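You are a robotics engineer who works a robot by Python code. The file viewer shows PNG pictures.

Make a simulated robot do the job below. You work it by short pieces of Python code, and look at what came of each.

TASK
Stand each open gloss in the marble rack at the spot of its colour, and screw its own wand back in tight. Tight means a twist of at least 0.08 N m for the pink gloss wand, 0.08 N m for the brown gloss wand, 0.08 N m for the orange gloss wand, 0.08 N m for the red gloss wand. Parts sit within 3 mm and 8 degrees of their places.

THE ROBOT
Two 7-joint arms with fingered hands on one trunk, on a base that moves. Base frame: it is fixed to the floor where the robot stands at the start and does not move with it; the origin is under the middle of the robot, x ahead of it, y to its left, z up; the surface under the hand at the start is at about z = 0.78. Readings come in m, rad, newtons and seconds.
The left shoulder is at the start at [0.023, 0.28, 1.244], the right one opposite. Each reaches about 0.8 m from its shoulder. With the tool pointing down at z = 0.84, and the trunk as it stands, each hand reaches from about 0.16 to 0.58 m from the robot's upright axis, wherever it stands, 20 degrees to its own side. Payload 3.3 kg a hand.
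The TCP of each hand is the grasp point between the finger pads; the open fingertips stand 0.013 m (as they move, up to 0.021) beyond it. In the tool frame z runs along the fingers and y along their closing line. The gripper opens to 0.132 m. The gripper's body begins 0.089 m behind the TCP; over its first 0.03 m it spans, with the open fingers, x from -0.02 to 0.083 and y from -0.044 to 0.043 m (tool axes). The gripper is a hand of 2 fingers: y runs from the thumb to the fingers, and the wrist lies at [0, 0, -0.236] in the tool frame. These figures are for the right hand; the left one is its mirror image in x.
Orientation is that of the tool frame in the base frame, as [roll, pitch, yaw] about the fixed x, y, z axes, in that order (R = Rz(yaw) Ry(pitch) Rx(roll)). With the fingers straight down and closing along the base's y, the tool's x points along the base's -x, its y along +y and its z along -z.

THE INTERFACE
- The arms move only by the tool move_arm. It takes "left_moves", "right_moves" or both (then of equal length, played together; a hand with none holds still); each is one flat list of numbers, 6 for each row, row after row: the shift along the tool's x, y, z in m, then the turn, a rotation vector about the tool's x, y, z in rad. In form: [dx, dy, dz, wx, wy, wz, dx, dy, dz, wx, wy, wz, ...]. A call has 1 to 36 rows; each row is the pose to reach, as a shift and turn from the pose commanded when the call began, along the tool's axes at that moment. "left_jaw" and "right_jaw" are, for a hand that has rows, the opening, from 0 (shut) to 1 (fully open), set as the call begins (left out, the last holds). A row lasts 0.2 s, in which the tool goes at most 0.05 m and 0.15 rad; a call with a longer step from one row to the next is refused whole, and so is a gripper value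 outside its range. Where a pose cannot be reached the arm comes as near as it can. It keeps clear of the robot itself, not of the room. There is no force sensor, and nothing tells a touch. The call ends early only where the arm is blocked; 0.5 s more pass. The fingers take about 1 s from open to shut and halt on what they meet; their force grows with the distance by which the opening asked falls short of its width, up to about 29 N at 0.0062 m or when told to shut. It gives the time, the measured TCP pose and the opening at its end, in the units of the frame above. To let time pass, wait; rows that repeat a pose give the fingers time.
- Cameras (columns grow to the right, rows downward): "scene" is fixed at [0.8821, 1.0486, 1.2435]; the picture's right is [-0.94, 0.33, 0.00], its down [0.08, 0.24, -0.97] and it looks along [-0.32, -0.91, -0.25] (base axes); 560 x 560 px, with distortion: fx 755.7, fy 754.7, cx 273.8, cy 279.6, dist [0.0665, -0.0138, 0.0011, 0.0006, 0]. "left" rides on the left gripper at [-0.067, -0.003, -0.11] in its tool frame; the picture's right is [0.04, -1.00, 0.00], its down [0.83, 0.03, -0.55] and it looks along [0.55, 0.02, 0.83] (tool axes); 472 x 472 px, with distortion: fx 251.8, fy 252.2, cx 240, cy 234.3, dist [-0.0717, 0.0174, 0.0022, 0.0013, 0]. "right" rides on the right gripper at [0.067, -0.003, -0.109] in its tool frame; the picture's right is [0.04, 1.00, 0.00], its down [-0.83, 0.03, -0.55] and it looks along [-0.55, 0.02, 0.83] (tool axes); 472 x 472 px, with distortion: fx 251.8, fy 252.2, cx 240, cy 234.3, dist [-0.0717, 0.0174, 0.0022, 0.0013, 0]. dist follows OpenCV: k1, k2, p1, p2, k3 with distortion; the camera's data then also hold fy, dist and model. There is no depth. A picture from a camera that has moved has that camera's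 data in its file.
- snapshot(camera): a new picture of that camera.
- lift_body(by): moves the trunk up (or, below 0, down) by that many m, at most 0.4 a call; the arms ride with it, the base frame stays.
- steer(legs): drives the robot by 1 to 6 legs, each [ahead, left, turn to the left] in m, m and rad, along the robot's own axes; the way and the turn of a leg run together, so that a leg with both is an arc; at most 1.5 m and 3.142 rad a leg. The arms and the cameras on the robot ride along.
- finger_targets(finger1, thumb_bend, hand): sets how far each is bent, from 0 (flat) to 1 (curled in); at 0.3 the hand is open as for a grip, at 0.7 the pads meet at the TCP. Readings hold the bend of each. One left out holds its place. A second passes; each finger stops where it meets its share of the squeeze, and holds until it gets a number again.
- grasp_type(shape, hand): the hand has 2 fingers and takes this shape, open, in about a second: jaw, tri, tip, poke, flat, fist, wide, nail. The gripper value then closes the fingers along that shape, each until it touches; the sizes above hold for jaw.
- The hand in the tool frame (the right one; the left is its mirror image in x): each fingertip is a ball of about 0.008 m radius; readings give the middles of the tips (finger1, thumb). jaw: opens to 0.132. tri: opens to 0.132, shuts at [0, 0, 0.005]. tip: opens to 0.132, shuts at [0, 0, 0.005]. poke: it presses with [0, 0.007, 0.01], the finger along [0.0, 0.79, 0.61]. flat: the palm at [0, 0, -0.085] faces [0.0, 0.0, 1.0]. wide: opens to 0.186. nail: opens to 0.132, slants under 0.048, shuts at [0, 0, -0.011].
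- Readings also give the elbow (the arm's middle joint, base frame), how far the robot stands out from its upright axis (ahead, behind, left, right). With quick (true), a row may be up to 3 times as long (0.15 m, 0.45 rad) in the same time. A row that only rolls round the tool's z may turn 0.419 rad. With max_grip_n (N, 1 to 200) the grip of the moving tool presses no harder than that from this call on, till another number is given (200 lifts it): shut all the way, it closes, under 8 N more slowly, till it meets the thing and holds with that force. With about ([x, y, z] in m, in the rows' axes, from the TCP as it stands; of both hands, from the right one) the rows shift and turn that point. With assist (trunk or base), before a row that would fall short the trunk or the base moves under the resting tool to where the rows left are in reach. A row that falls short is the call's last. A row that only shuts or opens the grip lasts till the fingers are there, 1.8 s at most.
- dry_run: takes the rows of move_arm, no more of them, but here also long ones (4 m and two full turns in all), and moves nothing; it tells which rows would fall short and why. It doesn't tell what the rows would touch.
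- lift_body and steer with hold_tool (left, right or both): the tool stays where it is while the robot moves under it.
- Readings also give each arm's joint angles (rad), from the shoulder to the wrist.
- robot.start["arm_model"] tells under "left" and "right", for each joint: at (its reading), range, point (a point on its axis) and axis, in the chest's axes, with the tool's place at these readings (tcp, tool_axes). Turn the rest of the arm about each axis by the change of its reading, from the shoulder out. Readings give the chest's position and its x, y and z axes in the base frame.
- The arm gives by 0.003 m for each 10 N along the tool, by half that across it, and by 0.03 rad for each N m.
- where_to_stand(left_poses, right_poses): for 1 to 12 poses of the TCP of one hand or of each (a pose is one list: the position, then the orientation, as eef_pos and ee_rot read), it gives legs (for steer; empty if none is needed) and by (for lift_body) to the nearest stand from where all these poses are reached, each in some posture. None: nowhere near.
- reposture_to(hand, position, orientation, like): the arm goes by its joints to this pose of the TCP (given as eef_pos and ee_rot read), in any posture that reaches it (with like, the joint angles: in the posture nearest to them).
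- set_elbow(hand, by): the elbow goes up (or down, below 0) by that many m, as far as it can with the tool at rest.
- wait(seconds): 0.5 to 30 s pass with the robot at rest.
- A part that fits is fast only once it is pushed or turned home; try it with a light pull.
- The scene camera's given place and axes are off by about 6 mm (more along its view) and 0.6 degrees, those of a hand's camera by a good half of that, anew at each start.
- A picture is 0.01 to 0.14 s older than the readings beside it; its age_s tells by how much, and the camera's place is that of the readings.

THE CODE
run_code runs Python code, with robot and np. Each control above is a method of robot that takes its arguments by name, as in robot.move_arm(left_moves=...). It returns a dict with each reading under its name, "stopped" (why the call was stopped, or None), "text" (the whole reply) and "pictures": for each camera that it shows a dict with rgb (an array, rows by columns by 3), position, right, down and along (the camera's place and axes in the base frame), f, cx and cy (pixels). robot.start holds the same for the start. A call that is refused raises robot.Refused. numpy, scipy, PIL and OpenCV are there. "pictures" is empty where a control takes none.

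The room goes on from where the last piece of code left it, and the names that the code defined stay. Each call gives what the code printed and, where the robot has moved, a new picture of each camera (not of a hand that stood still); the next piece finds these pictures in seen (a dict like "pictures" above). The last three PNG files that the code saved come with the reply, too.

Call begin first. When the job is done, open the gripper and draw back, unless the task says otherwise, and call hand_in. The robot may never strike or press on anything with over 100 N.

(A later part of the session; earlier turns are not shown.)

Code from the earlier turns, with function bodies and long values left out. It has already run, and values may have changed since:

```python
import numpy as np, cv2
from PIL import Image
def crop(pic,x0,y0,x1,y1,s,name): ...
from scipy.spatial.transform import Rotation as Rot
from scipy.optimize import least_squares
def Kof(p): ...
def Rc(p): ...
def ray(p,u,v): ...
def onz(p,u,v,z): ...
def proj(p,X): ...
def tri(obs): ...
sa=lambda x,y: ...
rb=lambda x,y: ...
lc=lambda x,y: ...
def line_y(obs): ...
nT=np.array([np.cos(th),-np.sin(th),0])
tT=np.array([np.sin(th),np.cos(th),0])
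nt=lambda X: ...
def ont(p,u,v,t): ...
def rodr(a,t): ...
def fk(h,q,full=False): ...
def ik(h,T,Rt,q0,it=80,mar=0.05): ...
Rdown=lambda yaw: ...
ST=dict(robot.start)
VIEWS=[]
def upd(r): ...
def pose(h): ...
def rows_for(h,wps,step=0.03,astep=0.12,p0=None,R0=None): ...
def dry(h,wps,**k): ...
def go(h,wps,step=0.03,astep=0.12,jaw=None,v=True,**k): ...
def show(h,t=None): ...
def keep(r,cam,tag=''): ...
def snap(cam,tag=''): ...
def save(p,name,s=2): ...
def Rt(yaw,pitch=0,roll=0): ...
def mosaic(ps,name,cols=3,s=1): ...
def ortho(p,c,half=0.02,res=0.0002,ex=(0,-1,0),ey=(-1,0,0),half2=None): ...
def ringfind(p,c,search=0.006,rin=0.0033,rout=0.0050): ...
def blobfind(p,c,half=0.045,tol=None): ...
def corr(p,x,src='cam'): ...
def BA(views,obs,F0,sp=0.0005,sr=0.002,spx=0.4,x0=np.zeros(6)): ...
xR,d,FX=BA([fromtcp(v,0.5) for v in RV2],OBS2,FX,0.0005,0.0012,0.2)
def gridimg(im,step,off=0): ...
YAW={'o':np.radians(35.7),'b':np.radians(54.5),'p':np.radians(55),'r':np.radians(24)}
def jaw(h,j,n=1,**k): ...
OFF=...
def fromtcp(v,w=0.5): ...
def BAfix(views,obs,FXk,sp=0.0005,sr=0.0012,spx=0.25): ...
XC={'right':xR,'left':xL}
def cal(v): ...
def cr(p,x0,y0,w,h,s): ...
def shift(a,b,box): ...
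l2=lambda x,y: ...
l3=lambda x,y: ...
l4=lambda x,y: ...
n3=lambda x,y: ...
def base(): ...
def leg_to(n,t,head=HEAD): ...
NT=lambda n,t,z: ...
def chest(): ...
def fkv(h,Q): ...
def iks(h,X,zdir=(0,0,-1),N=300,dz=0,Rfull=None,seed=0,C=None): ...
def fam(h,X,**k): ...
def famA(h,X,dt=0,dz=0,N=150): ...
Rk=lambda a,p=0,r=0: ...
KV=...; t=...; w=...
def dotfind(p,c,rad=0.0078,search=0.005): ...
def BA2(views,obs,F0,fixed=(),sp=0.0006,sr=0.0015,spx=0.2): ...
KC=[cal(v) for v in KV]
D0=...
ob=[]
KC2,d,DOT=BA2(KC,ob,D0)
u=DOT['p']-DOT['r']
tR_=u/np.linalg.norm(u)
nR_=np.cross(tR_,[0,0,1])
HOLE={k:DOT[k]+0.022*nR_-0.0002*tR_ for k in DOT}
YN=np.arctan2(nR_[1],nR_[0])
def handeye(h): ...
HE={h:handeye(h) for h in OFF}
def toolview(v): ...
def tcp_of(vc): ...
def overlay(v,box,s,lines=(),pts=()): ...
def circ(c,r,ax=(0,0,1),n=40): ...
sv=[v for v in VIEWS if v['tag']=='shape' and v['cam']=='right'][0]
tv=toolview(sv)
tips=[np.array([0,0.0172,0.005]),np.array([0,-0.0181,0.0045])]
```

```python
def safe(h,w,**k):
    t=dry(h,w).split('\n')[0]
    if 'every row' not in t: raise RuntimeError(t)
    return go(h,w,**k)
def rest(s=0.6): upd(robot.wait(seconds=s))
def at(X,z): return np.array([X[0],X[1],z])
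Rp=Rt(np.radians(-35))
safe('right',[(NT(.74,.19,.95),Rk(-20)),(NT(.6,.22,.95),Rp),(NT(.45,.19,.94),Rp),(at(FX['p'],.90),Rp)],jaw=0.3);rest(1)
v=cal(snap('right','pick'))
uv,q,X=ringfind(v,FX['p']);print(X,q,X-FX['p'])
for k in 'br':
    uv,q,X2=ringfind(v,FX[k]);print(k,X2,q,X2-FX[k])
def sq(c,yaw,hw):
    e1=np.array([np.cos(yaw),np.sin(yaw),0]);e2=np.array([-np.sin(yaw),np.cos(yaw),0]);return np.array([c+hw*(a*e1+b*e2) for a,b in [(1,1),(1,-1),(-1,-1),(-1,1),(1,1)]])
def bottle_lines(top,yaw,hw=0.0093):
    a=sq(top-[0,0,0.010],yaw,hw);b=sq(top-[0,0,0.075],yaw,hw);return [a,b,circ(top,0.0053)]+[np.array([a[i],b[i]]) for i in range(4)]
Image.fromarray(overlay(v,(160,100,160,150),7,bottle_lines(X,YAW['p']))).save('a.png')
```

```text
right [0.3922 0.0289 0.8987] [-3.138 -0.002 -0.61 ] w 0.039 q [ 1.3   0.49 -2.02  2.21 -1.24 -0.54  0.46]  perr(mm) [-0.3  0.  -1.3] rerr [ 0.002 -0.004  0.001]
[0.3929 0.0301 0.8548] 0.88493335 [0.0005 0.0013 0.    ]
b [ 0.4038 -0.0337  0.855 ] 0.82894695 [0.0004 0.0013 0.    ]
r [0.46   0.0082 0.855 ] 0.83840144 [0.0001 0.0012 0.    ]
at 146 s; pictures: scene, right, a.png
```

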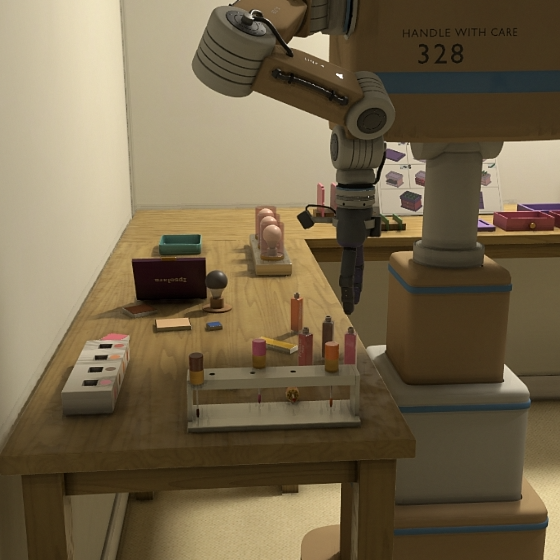

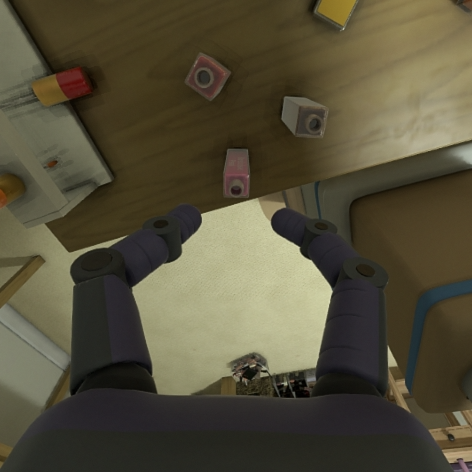

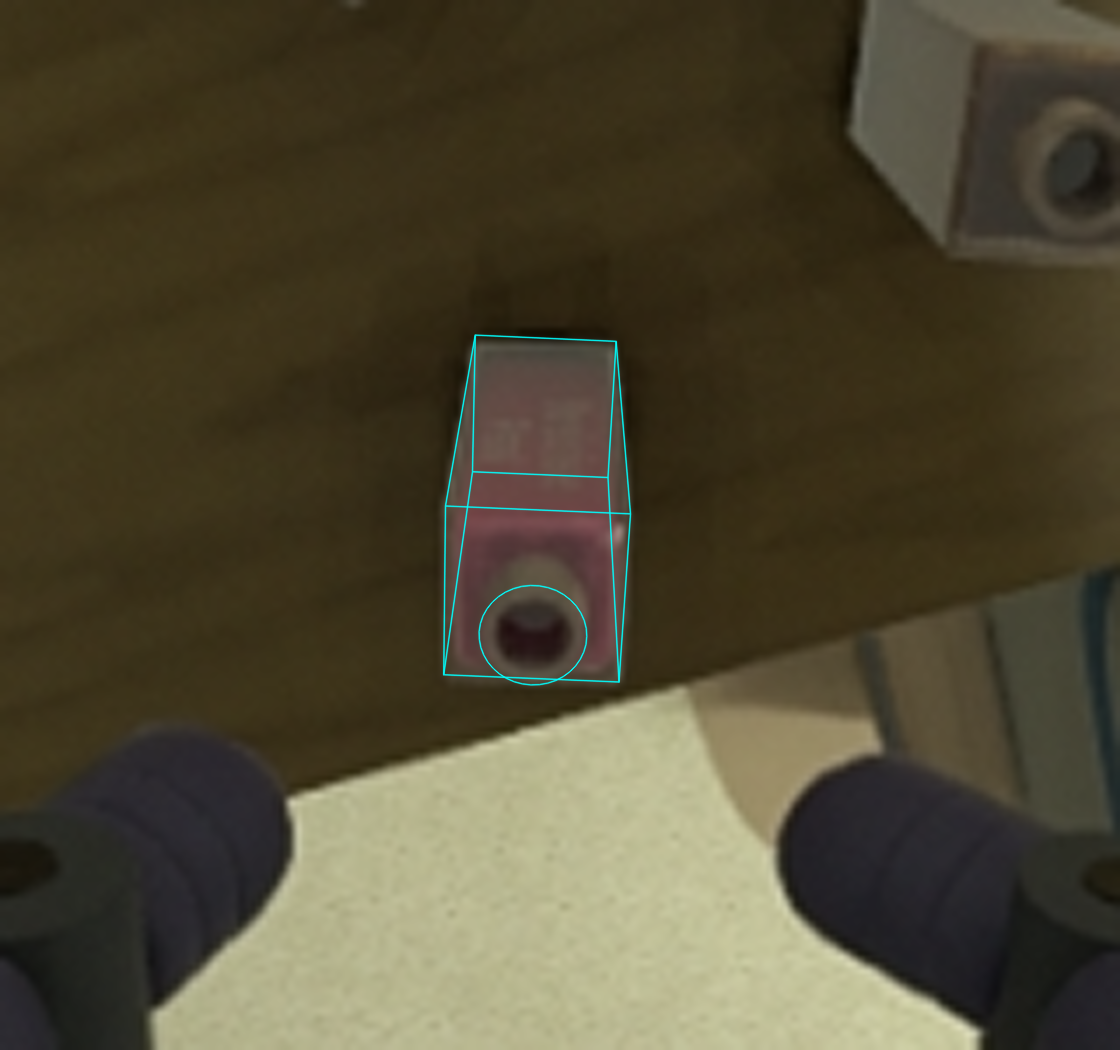

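```python
def rel(h,d=(0,0,0),w=(0,0,0),step=0.02,astep=0.1,hold=0,jaw=None,v=False,**k):
    # pure relative move, d and w in base axes
    p,R=pose(h);d=np.array(d,float);w=np.array(w,float)
    n=int(max(1,np.ceil(np.linalg.norm(d)/step-1e-9),np.ceil(np.linalg.norm(w)/astep-1e-9)))
    rows=[np.r_[R.T@d*i/n,R.T@w*i/n] for i in range(1,n+1)];rows+=[rows[-1]]*hold
    a={h+'_moves':[float(x) for x in np.ravel(rows)]}
    if jaw is not None: a[h+'_jaw']=float(jaw)
    a.update(k);r=upd(robot.move_arm(**a))
    if v: show(h)
    return r
GM=np.array([0,-0.0005,0.005])   # middle between tips in the tool frame
def centre_on(X,zt,v,Rd,**k):
    T,R=tcp_of(v);tgt=at(X,zt)-Rd@(GM*[1,1,0]);w=Rot.from_matrix(Rd@R.T).as_rotvec()
    print('shift mm',np.round((tgt-T)*1e3,1),'turn',np.round(w,4));return rel('right',tgt-T,w,**k)
centre_on(X,0.865,v,Rp,step=0.012);rest()
v=cal(snap('right','pick'));uv,q,X=ringfind(v,FX['p']);print(X,q)
centre_on(X,0.841,v,Rp,step=0.008);rest()
v=cal(snap('right','pick'));uv,q,X=ringfind(v,FX['p']);T,R=tcp_of(v);print(X,q,T,R.T@(X-T));show('right')
Image.fromarray(overlay(v,(160,120,160,150),7,bottle_lines(X,YAW['p'],0.0095))).save('a.png')
```

```text
shift mm [  0.9   0.2 -33.3] turn [-0.0019  0.0035 -0.0003]
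[0.3923 0.0308 0.8548] 0.898604
shift mm [ -0.5   1.9 -24.2] turn [-0.0016 -0.0039 -0.0003]
[0.3939 0.0304 0.8548] 0.9223928 [0.3931 0.0317 0.8403] [ 0.0015  0.0006 -0.0145]
right [0.3934 0.0303 0.8399] [ 3.14  -0.007 -0.608] w 0.039 q [ 1.14  0.49 -2.04  1.98 -1.08 -0.61  0.2 ]
at 150 s; pictures: scene, right, a.png
```

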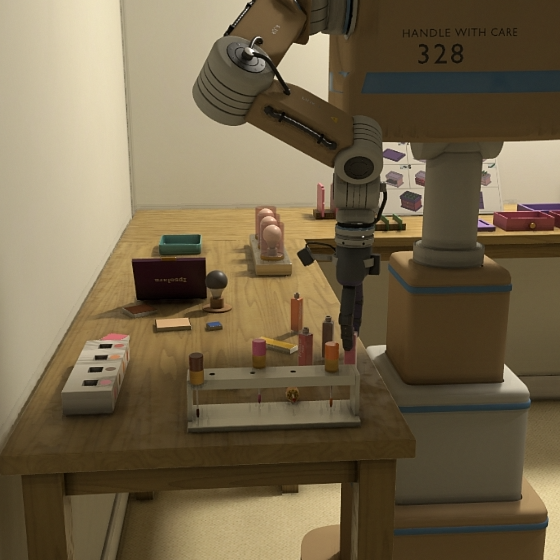

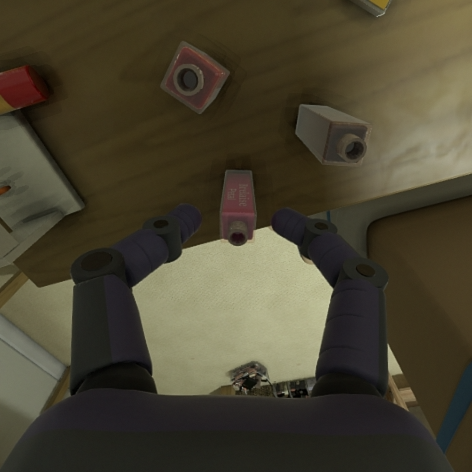

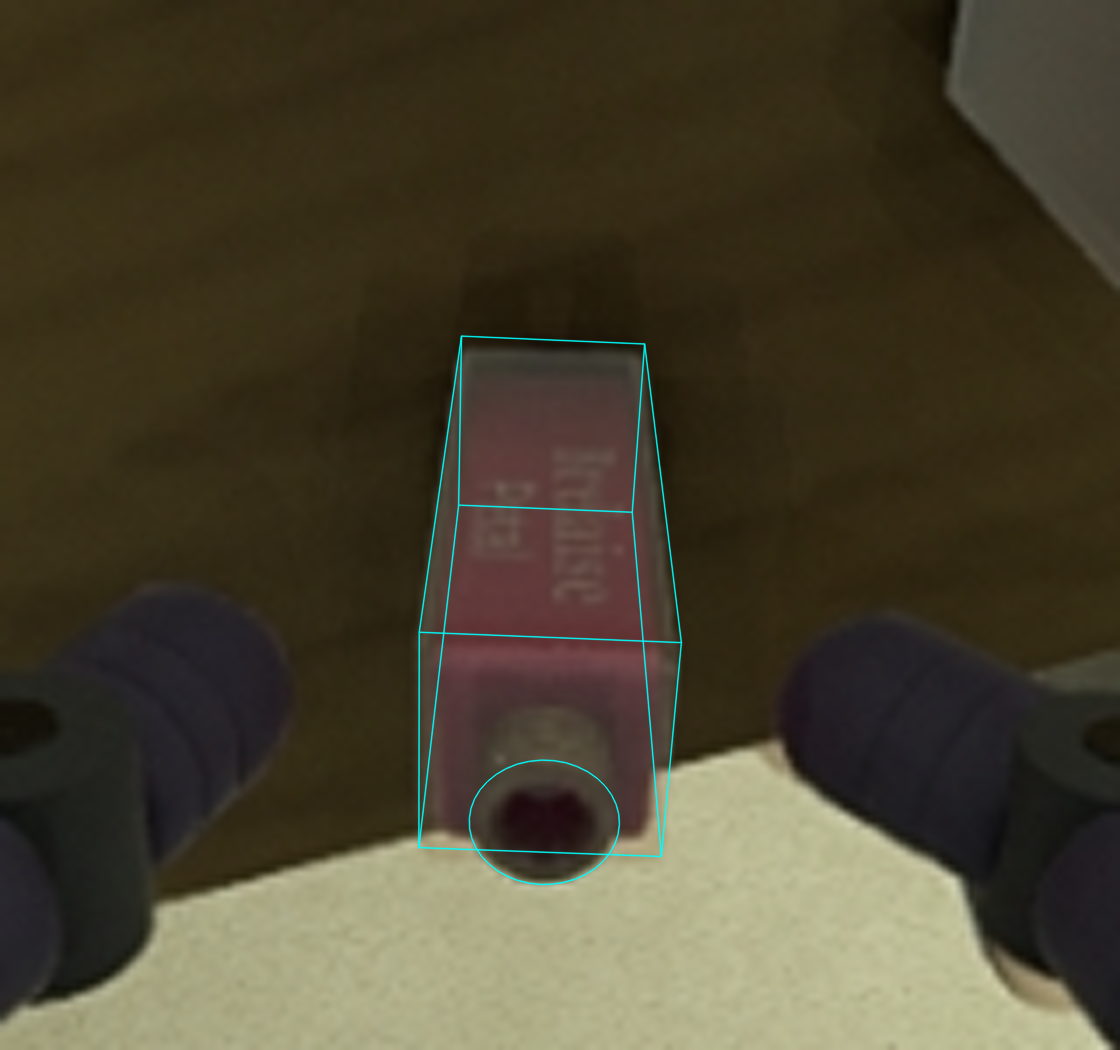

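```python
p,R=pose('right');rel('right',R@np.array([0.0004,0.001,0]));rest()
v0=snap('right','pre')
jaw('right',0.0,max_grip_n=6);rest();show('right');print(ST['right_fingertips'])
v1=snap('right','closed')
jaw('right',0.0,max_grip_n=12);rest();show('right');print(ST['right_fingertips'])
rel('right',(0,0,0.012),step=0.006);rest();show('right');print(ST['right_fingertips'])
v2=snap('right','lifted')
Image.fromarray(np.hstack([cr(v,185,150,110,110,4) for v in (v0,v1,v2)])).save('a.png')
```

```text
right [0.3926 0.0299 0.8406] [ 3.14  -0.007 -0.608] w 0.0158 q [ 1.14  0.49 -2.04  1.99 -1.08 -0.61  0.21] 
[[-0.0003, 0.0149, 0.0042], [0.0, -0.0172, 0.004]]
right [0.3926 0.0299 0.8406] [ 3.14  -0.007 -0.608] w 0.0158 q [ 1.14  0.49 -2.04  1.99 -1.08 -0.61  0.21] 
[[0.0003, 0.0135, 0.0061], [0.0002, -0.0156, 0.0037]]
right [0.3946 0.0282 0.8528] [ 3.139 -0.007 -0.609] w 0.0158 q [ 1.19  0.5  -2.05  2.05 -1.11 -0.6   0.27] 
[[0.0003, 0.0135, 0.0061], [0.0002, -0.0156, 0.0037]]
at 156 s; pictures: scene, right, a.png
```

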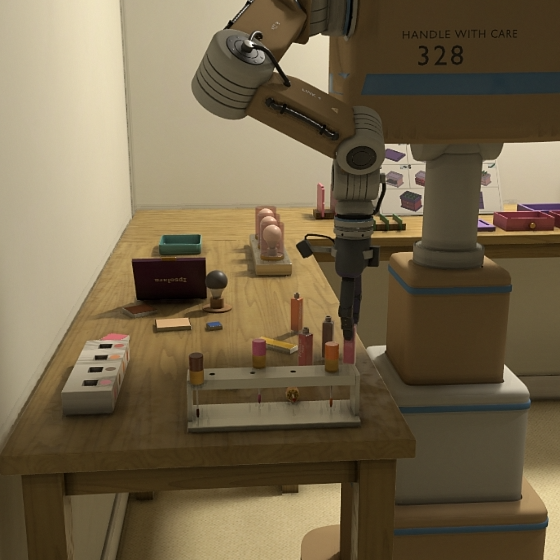

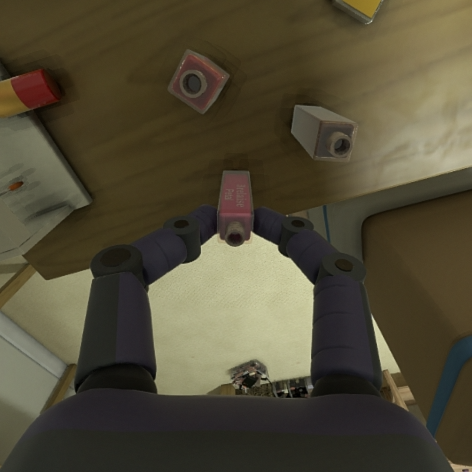

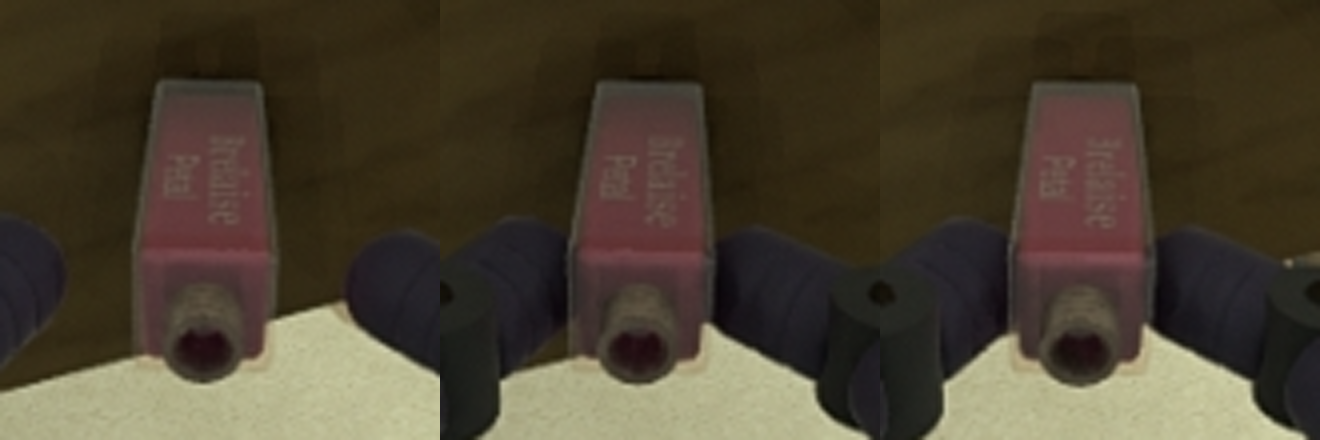

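```python
p,R=pose('right')
safe('right',[(at(p,.93),None),(NT(.43,.19,.96),None),(NT(.6,.22,.965),Rk(-60)),(at(HOLE['p'],.96),Rk(-90)),(at(HOLE['p'],.891),Rk(-90))],step=0.025);rest(1)
def locate(v,Xs=None,thr=0.93,pr=True):
    # refine a view's pose on the rack's colour spots
    v=cal(v);ob=[]
    for k in 'robp':
        try: uv,q,X=dotfind(v,DOT[k],search=0.008)
        except Exception: continue
        if q>thr: ob.append((0,k,uv))
    if not ob: print('no spots');return v
    vs,d,_=BA2([v],ob,DOT,fixed=list(DOT),sp=0.003,sr=0.0015,spx=0.15)
    if pr: print('spots',[o[1] for o in ob],'corr',np.round(d[0]*1e3,1))
    return vs[0]
v=locate(snap('right','ins'));T,R=tcp_of(v);print(T,(T-HOLE['p'])@nR_,(T-HOLE['p'])@tR_,Rot.from_matrix(R@Rk(-90).T).as_rotvec())
def box_lines(pz,hw=0.0095):
    # bottle in a frame: pz = x,y,z of mouth, then rotation vector; z of that frame runs down the bottle
    Rb=Rot.from_rotvec(pz[3:]).as_matrix();f=lambda X:np.array(X)@Rb.T+pz[:3]
    a=sq(np.array([0,0,.010]),0,hw);b=sq(np.array([0,0,.075]),0,hw)
    return [f(a),f(b),f(circ([0,0,0],0.0053))]+[f([a[i],b[i]]) for i in range(4)]
Image.fromarray(overlay(toolview(v),(190,130,100,130),9,box_lines(np.array([0,-0.001,-0.0135,0,0,0])))).save('a.png')
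Image.fromarray(overlay(v,(190,130,100,130),9,[sq(HOLE['p'],YN,0.0102)])).save('b.png')
```

```text
right [0.795  0.0269 0.8906] [ 3.141  0.001 -1.831] w 0.0 q [ 1.33  1.16 -1.99  1.07 -0.94  0.21 -0.  ]  perr(mm) [-0.6  3.1 -0.4] rerr [0.001 0.    0.005]
px rms 0.04
spots ['b', 'p'] corr [ 0.1 -0.2  0.5  0.  -0.2  0.3]
[0.7955 0.0283 0.891 ] -0.0013255687907285263 0.004330284797996243 [ 0.0031 -0.0005  0.0032]
at 162 s; pictures: scene, right, a.png, b.png
```

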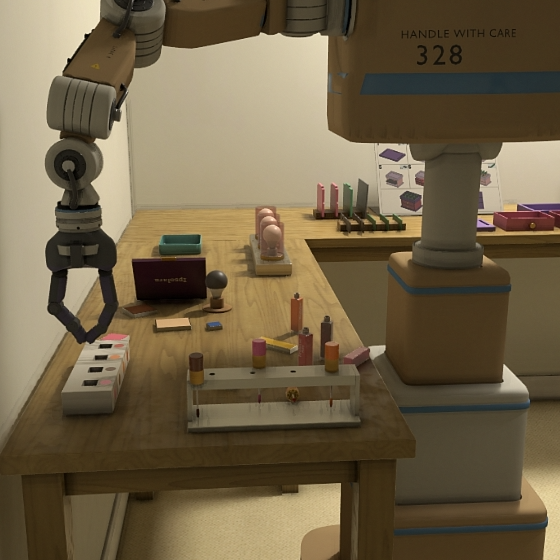

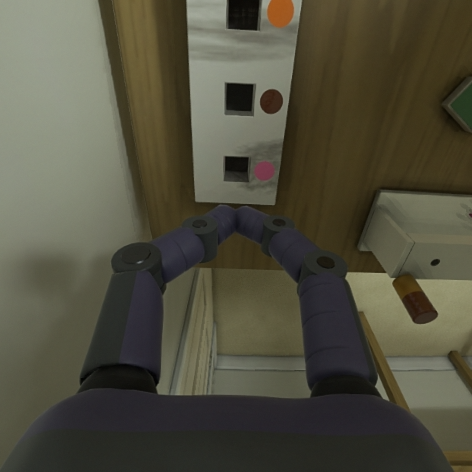

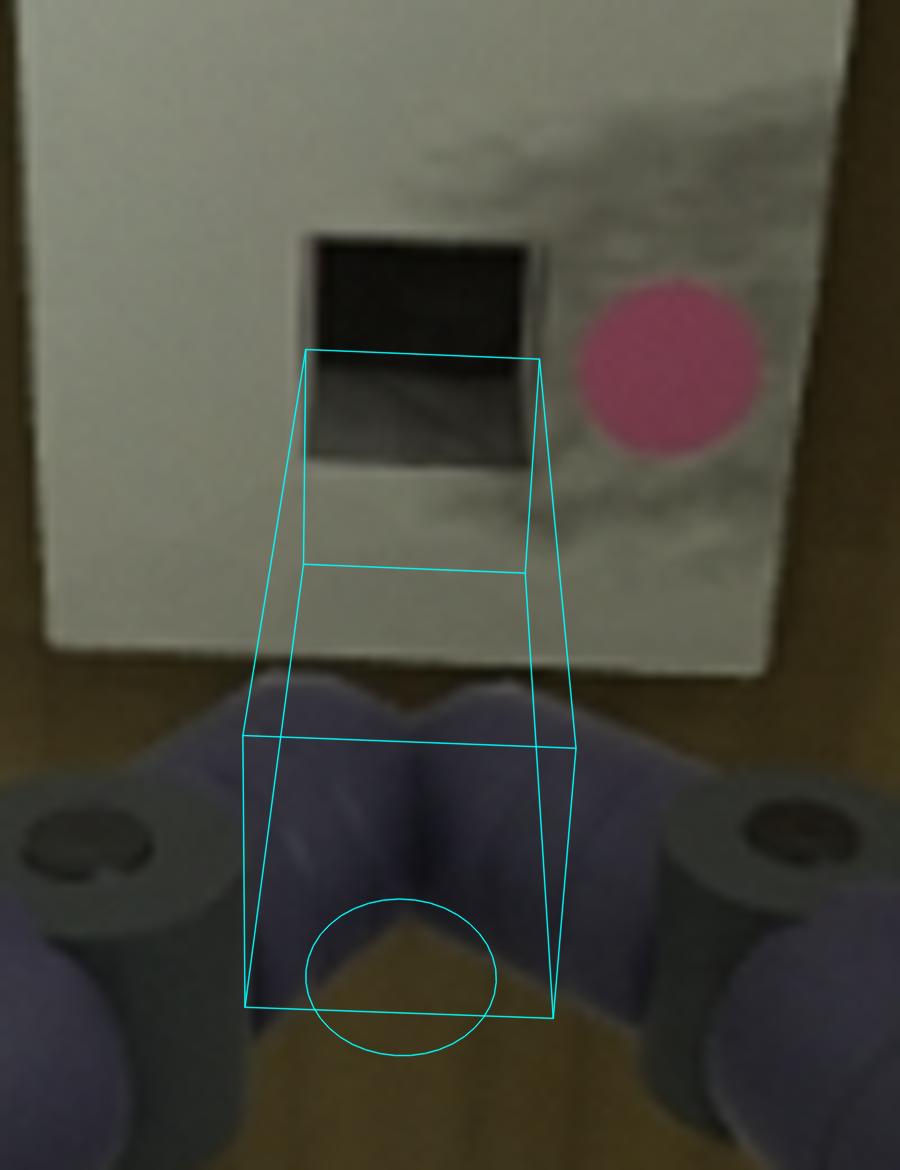

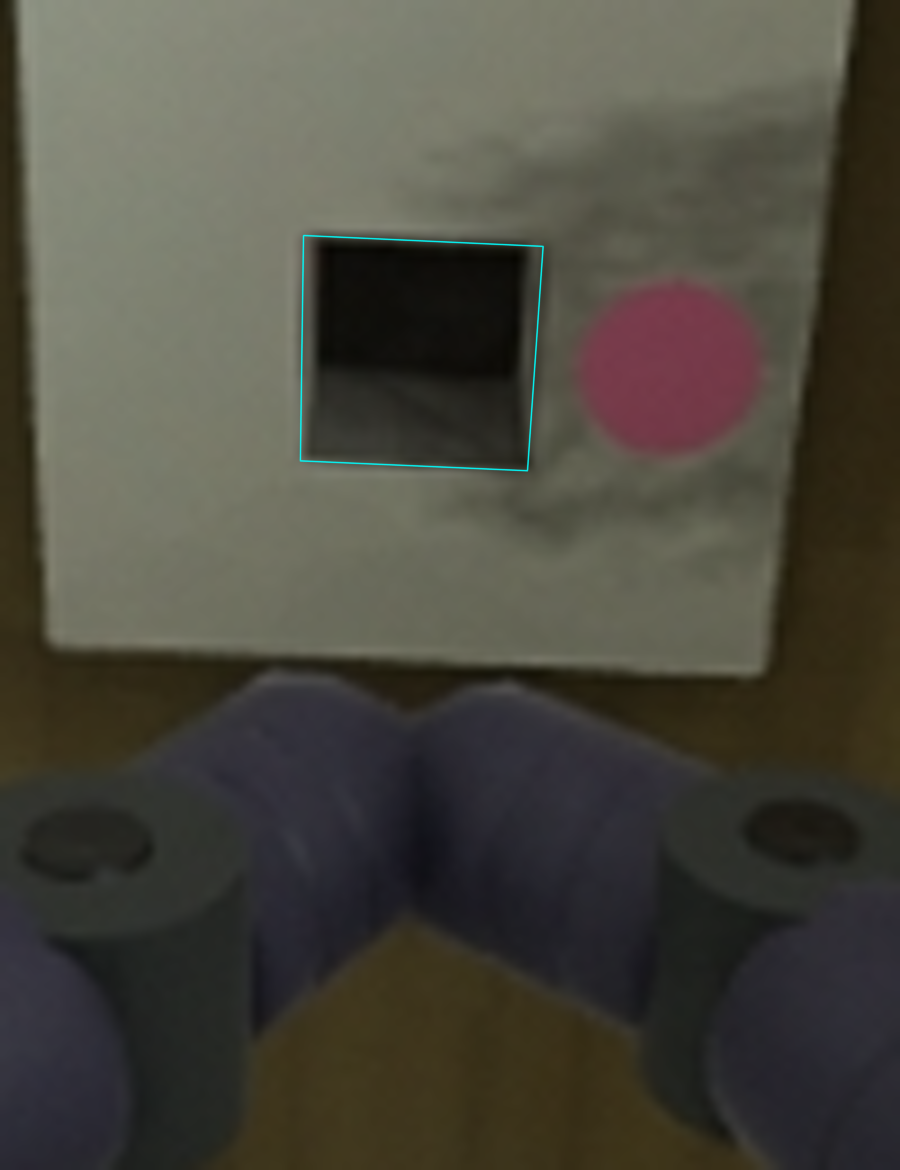

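```python
s=snap('scene');l=snap('left')
Image.fromarray(cr(s,270,280,140,120,8)).save('a.png')
save(l,'b.png',2)
print(ST['right_fingertips'],ST['right_bend'])
```

```text
[[-0.0004, 0.0044, 0.0047], [-0.0002, -0.0076, 0.004]] [0.71, 0.7]
at 162 s; pictures: a.png, b.png
```

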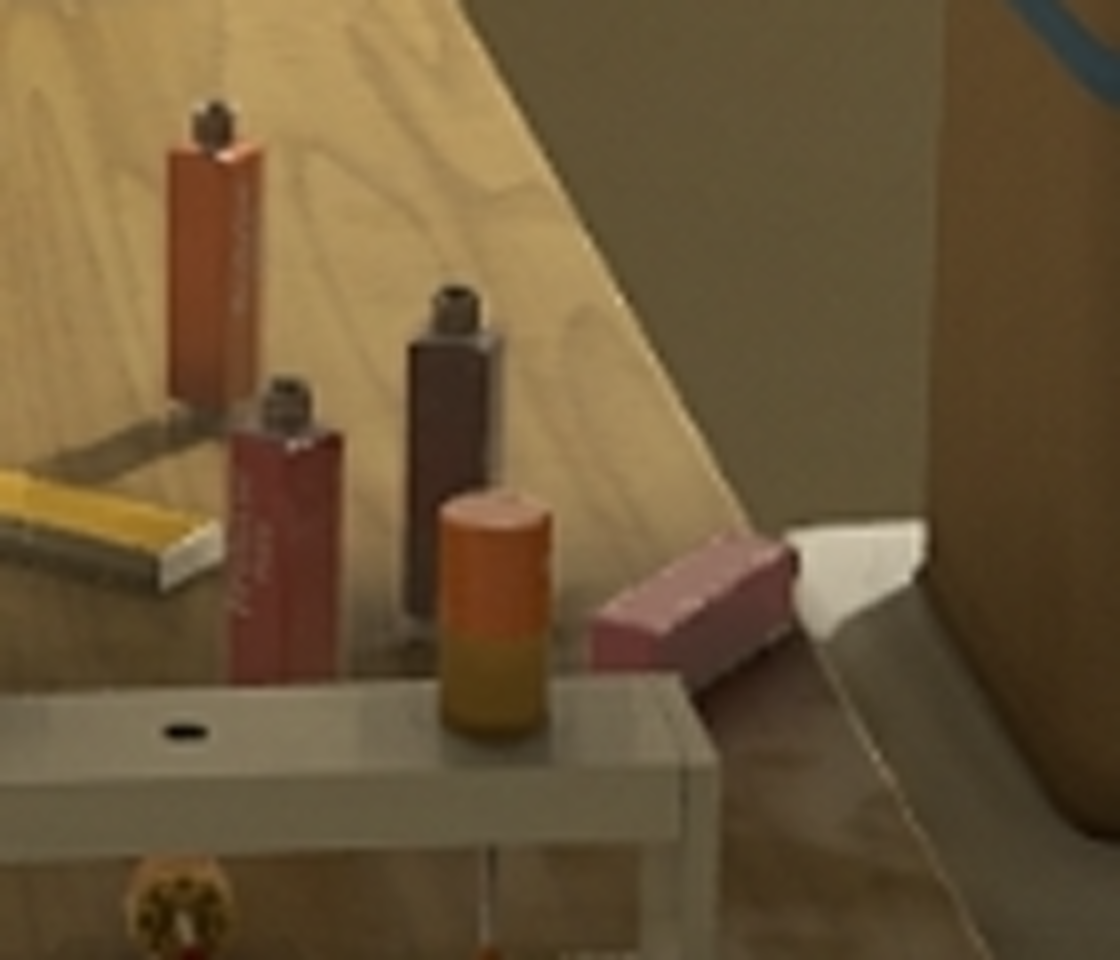

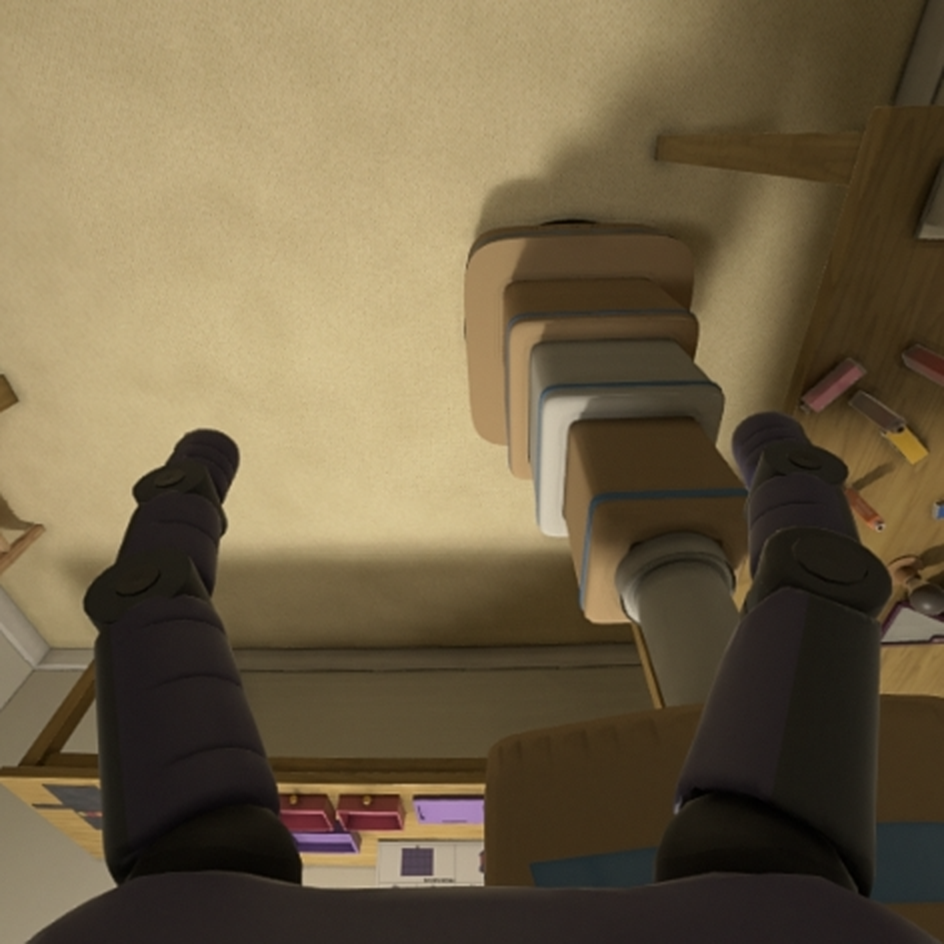

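```python
safe('right',[(at(HOLE['p'],.96),Rk(-90)),(NT(.6,.22,.97),Rk(-90)),(NT(.47,.24,.97),Rk(-90))],jaw=0.6)
r=upd(robot.steer(legs=[leg_to(0.157,-0.22)]));print(nt(np.r_[base()[:2],0]),base())
n0=len(VIEWS)
for w in [(NT(.37,.12,.92),Rk(-90)),(NT(.36,.12,.91),Rk(-30)),(NT(.36,.11,.91),Rk(30))]:
    safe('right',[w]);rest(1);snap('right','lying')
mosaic(VIEWS[n0:],'a.png')
vs=[cal(v) for v in VIEWS[n0:]]
c=NT(.355,.12,.799)
Image.fromarray(np.hstack([gridimg(ortho(v,c,0.06,0.00025,-tT,-nT)[0],40) for v in vs])).save('b.png')
```

```text
right [0.5176 0.1038 0.9707] [ 3.139  0.001 -1.842] w 0.078 q [ 1.6   0.87 -1.92  2.05 -1.26 -0.14  1.16]  perr(mm) [ 0.4 -1.   0.7] rerr [ 0.002  0.002 -0.006]
[ 0.1564 -0.2223  0.    ] [ 0.0908 -0.2562  1.311 ]
right [0.3885 0.015  0.9181] [-3.141  0.002 -1.834] w 0.078 q [ 1.43  0.51 -1.9   1.81 -1.21 -0.22  1.28]  perr(mm) [-0.1 -1.1 -1.9] rerr [ 0.002 -0.001  0.002]
right [0.3792 0.0222 0.9128] [ 3.141 -0.005 -0.79 ] w 0.078 q [ 1.51  0.43 -2.03  1.78 -1.1  -0.15  0.28]  perr(mm) [0.2 3.4 2.8] rerr [-0.004 -0.003 -0.001]
right [0.3758 0.0074 0.91  ] [ 3.136 -0.003  0.258] w 0.078 q [ 1.59  0.39 -2.19  1.85 -0.97 -0.15 -0.68]  perr(mm) [-0.5 -1.7  0. ] rerr [-0.005 -0.004 -0.   ]
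at 176 s; pictures: scene, right, left, a.png, b.png
```

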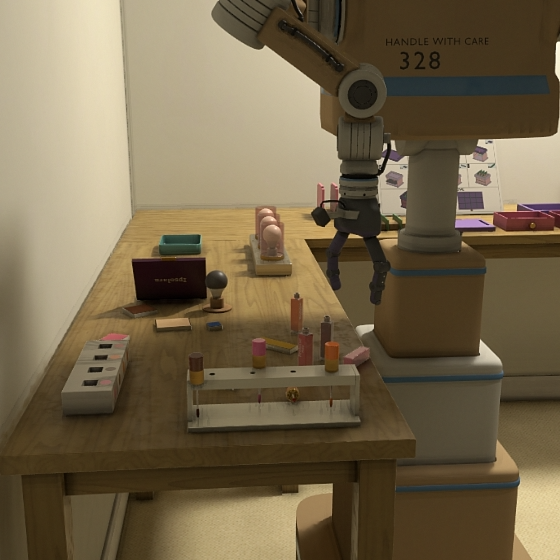

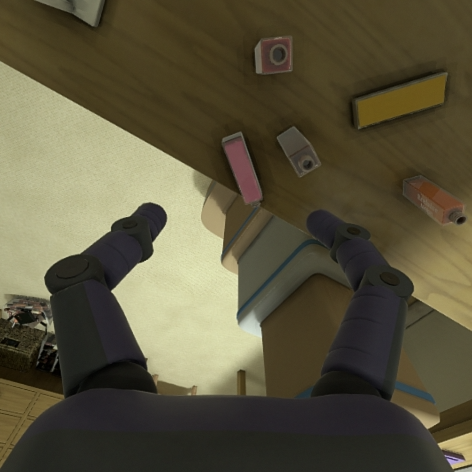

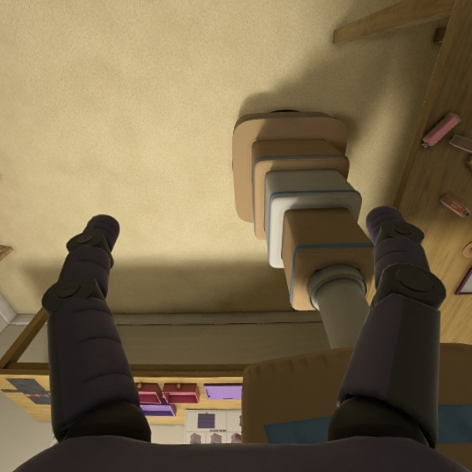

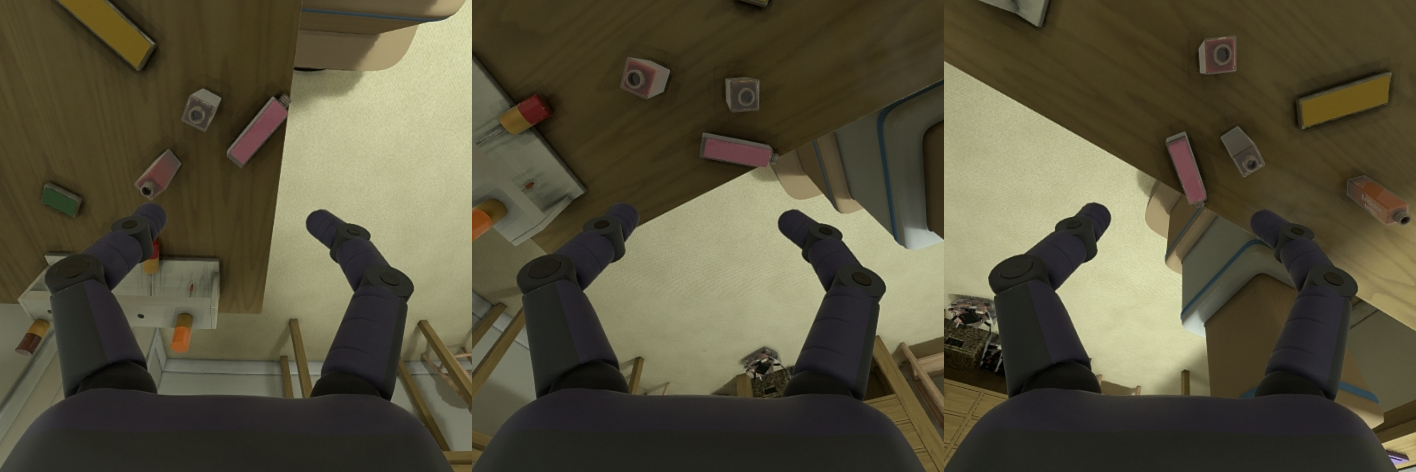

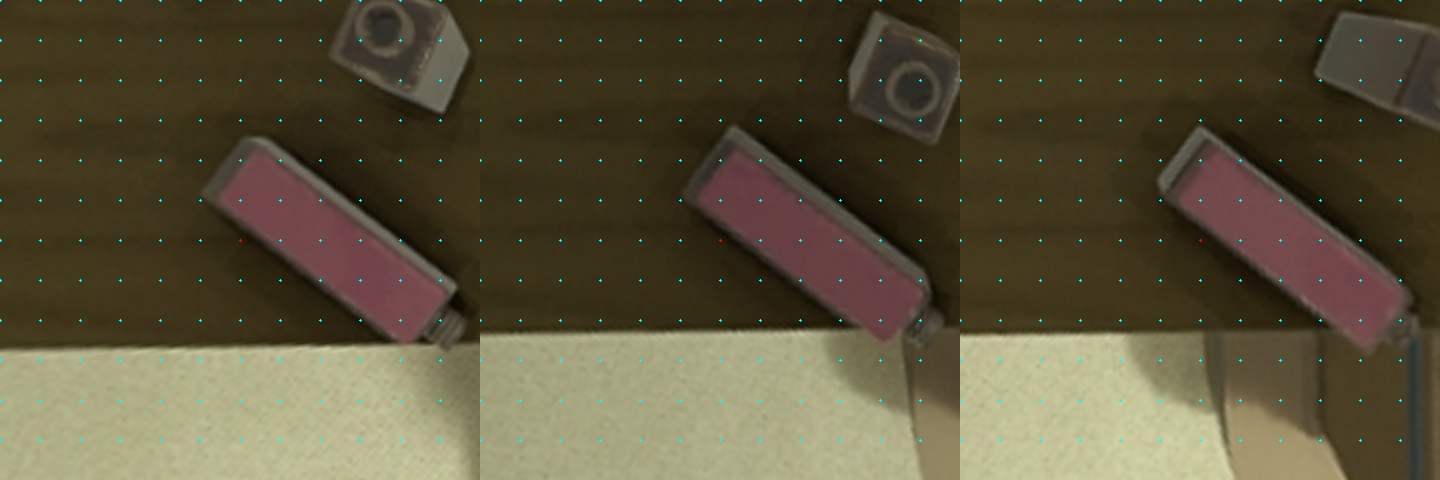

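```python
def approach_bottle(k,Rd,zg,op=0.3):
    safe('right',[(at(FX[k],.90),Rd)],jaw=op);rest()
    v=cal(snap('right','pick'));uv,q,X=ringfind(v,FX[k]);print(X,q);assert q>0.75
    centre_on(X,zg,v,Rd,step=0.012);rest()
    return X
def meas_bottle(v,zm):
    # mouth centre in the tool frame, for a given tool z of the mouth
    tv=toolview(v);uv,q,X=ringfind(tv,np.array([0,0,zm]));return X,q
Rr=Rt(YAW['r'])
X=approach_bottle('r',Rr,0.827)
v=snap('right','pick');T,R=tcp_of(cal(v));print(T)
Xm,q=meas_bottle(v,T[2]-0.855);print(Xm,q)
Image.fromarray(overlay(toolview(v),(180,150,120,140),8,box_lines(np.r_[Xm,0,0,0]))).save('a.png')
```

```text
right [0.4605 0.0042 0.8997] [-3.138  0.005  0.419] w 0.041 q [ 1.54  0.65 -2.15  1.77 -0.98 -0.14 -1.16]  perr(mm) [ 0.7 -2.8 -0.3] rerr [0.001 0.006 0.   ]
[0.4602 0.0078 0.855 ] 0.8677493
shift mm [  0.7   2.7 -71.6] turn [-0.0014 -0.0047  0.0019]
[0.4594 0.0107 0.8282]
[ 0.0007  0.0023 -0.0268] 0.94639874
at 180 s; pictures: scene, right, a.png
```

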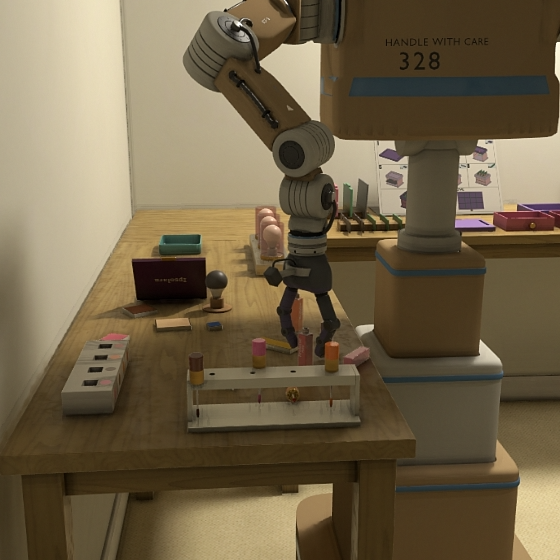

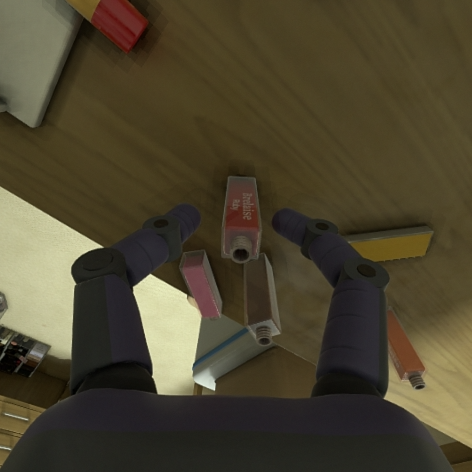

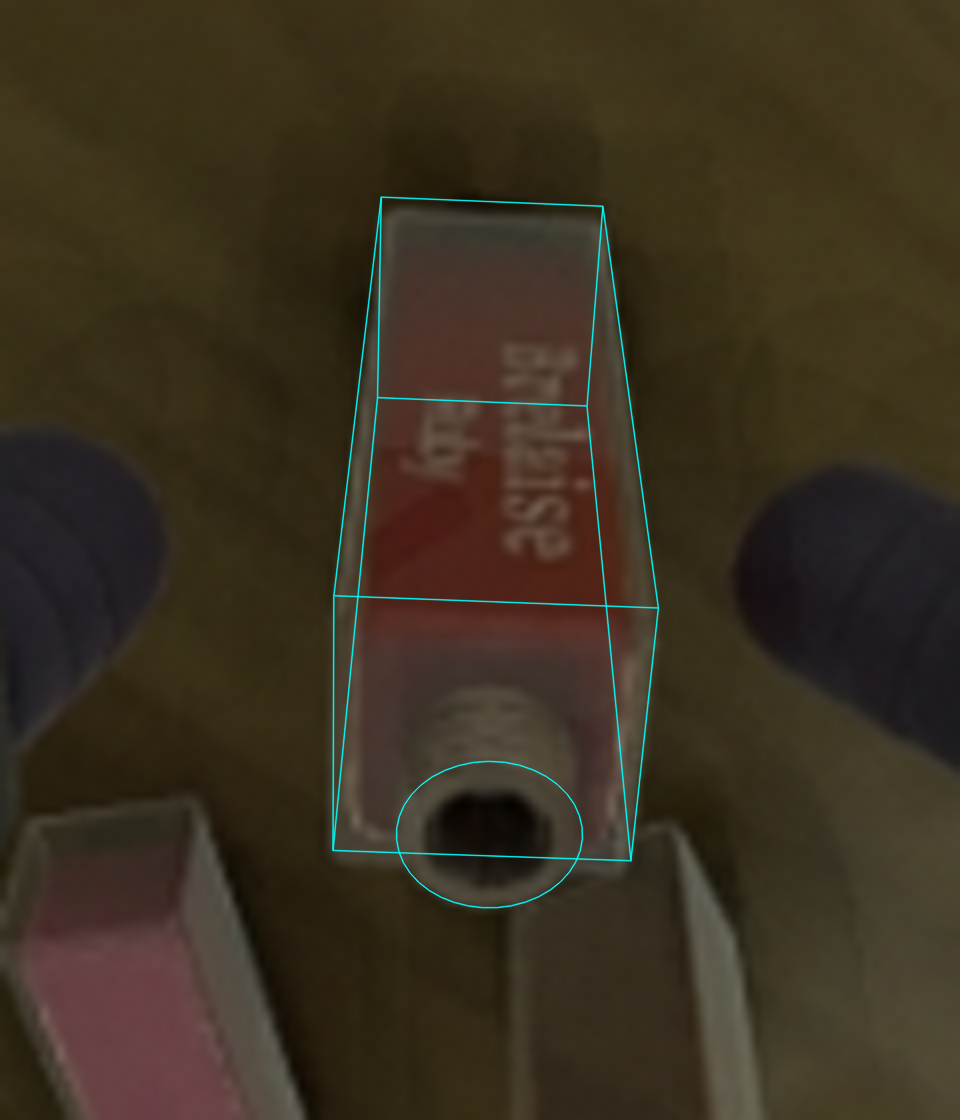

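```python
p,R=pose('right');rel('right',R@np.array([-0.0003,0.0028,0]));rest()
vs=[snap('right','pre')];print(meas_bottle(vs[-1],-0.028))
jaw('right',0.0,max_grip_n=6);rest();vs.append(snap('right'))
def rep(): print(ST['time_s'],ST['right_gripper_width'],ST['right_fingertips'],ST['right_bend'],np.round(meas_bottle(vs[-1],-0.028)[0]*1e3,1))
rep()
rel('right',(0,0,0.003));rest();vs.append(snap('right'));rep()
for i in range(3):
    rest(2);vs.append(snap('right'));rep()
Image.fromarray(np.vstack([np.hstack([cr(v,165,165,140,110,3.3) for v in vs[i:i+3]]) for i in (0,3)])).save('a.png')
```

```text
(array([ 0.0023, -0.0009, -0.028 ]), np.float32(0.95835733))
183.3 0.0154 [[0.0006, 0.0175, 0.0047], [0.0, -0.0138, 0.004]] [0.65, 0.66] [  1.8   3.2 -28. ]
184.5 0.0154 [[0.0006, 0.0175, 0.0047], [0.0, -0.0138, 0.004]] [0.65, 0.66] [  1.8   3.2 -28. ]
186.5 0.0154 [[0.0006, 0.0175, 0.0047], [0.0, -0.0138, 0.004]] [0.65, 0.66] [  1.8   3.2 -28. ]
188.5 0.0153 [[0.0006, 0.0159, 0.0047], [-0.0002, -0.0149, 0.0053]] [0.65, 0.66] [  1.8   2.4 -28. ]
190.5 0.0153 [[0.0006, 0.0159, 0.0047], [-0.0002, -0.0149, 0.0053]] [0.65, 0.66] [  1.8   2.4 -28. ]
at 191 s; pictures: scene, right, a.png
```

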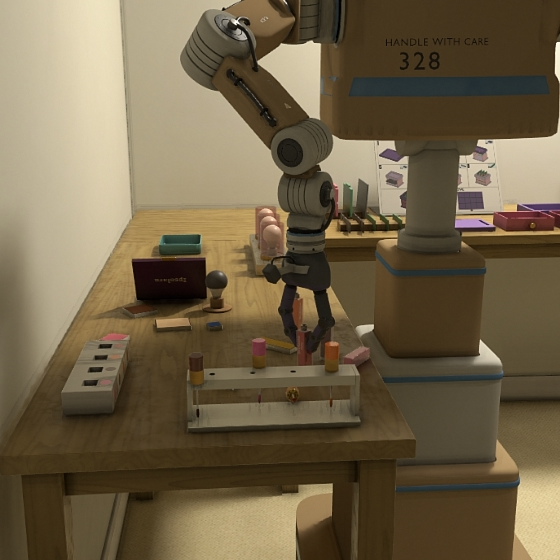

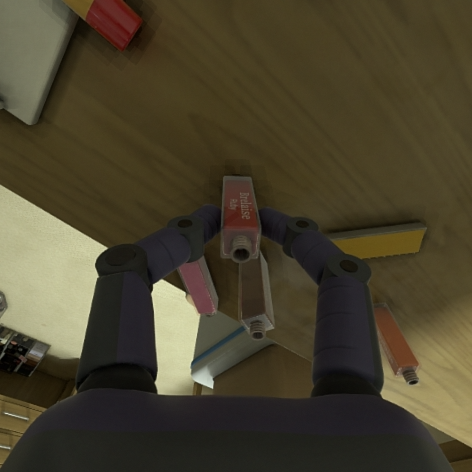

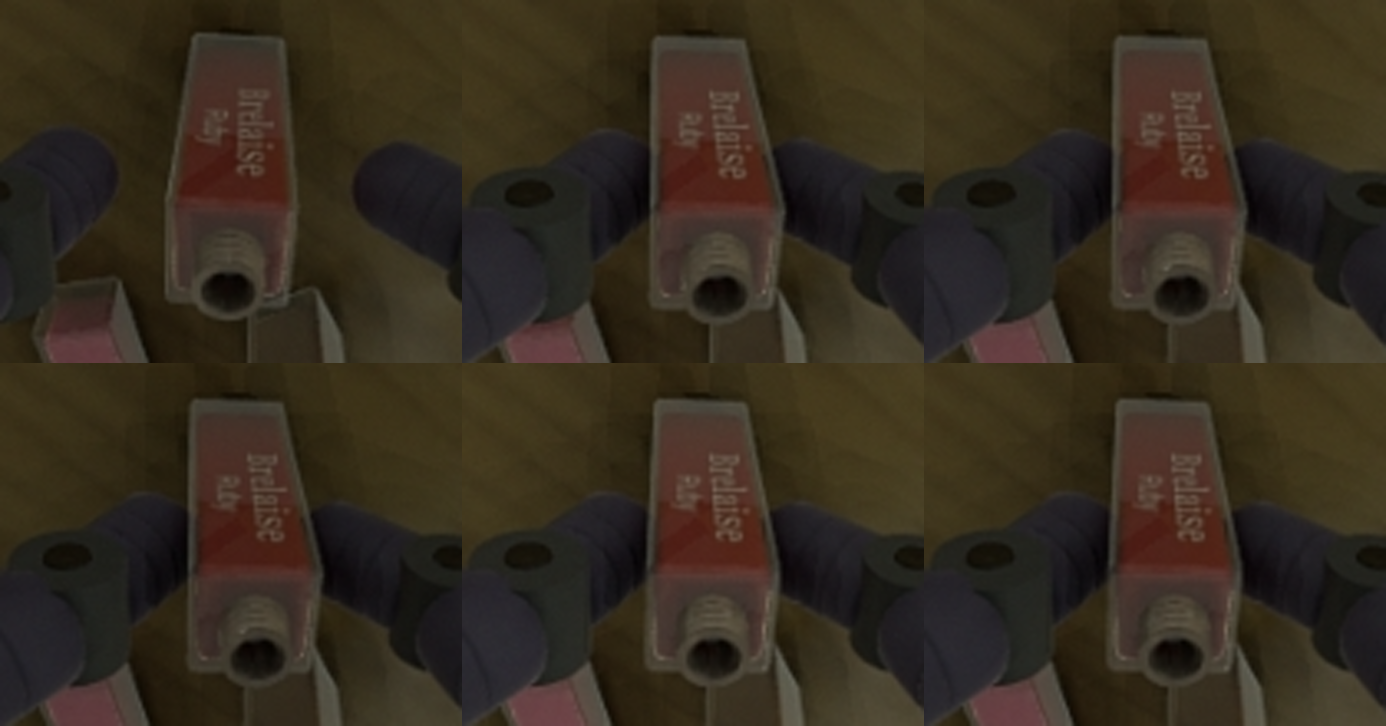

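```python
rel('right',(0,0,-0.003));rest()
jaw('right',0.2);rest(1)
vs=[snap('right')];rep()
Xm,q=meas_bottle(vs[-1],-0.0275)
p,R=pose('right');rel('right',R@np.array([Xm[0]-0.0012,Xm[1]+0.0005,0]));rest()
vs.append(snap('right'));rep()
jaw('right',0.155);rest();vs.append(snap('right'));rep()
jaw('right',0.0,max_grip_n=6);rest();vs.append(snap('right'));rep()
rel('right',(0,0,0.003));rest(1);vs.append(snap('right'));rep()
rest(3);vs.append(snap('right'));rep()
Image.fromarray(np.vstack([np.hstack([cr(v,165,165,140,110,3.3) for v in vs[i:i+3]]) for i in (0,3)])).save('a.png')
```

```text
193.8 0.0263 [[-0.0002, 0.0217, 0.005], [0.0004, -0.022, 0.0056]] [0.62, 0.62] [  1.8  -0.8 -28. ]
195.1 0.0263 [[-0.0002, 0.0217, 0.005], [0.0004, -0.022, 0.0056]] [0.62, 0.62] [  0.7  -1.6 -28. ]
196.8 0.017 [[0.0002, 0.0165, 0.0048], [-0.0006, -0.0179, 0.0049]] [0.65, 0.65] [  1.   -0.5 -28. ]
198.0 0.0171 [[0.0002, 0.0149, 0.0053], [0.0002, -0.0156, 0.0044]] [0.66, 0.65] [  0.5   0.6 -28. ]
199.6 0.0171 [[0.0002, 0.0149, 0.0053], [0.0002, -0.0156, 0.0044]] [0.66, 0.65] [  0.5   0.6 -28. ]
202.6 0.0171 [[0.0002, 0.0149, 0.0053], [0.0002, -0.0156, 0.0044]] [0.66, 0.65] [  0.5   0.7 -28. ]
at 203 s; pictures: scene, a.png
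```

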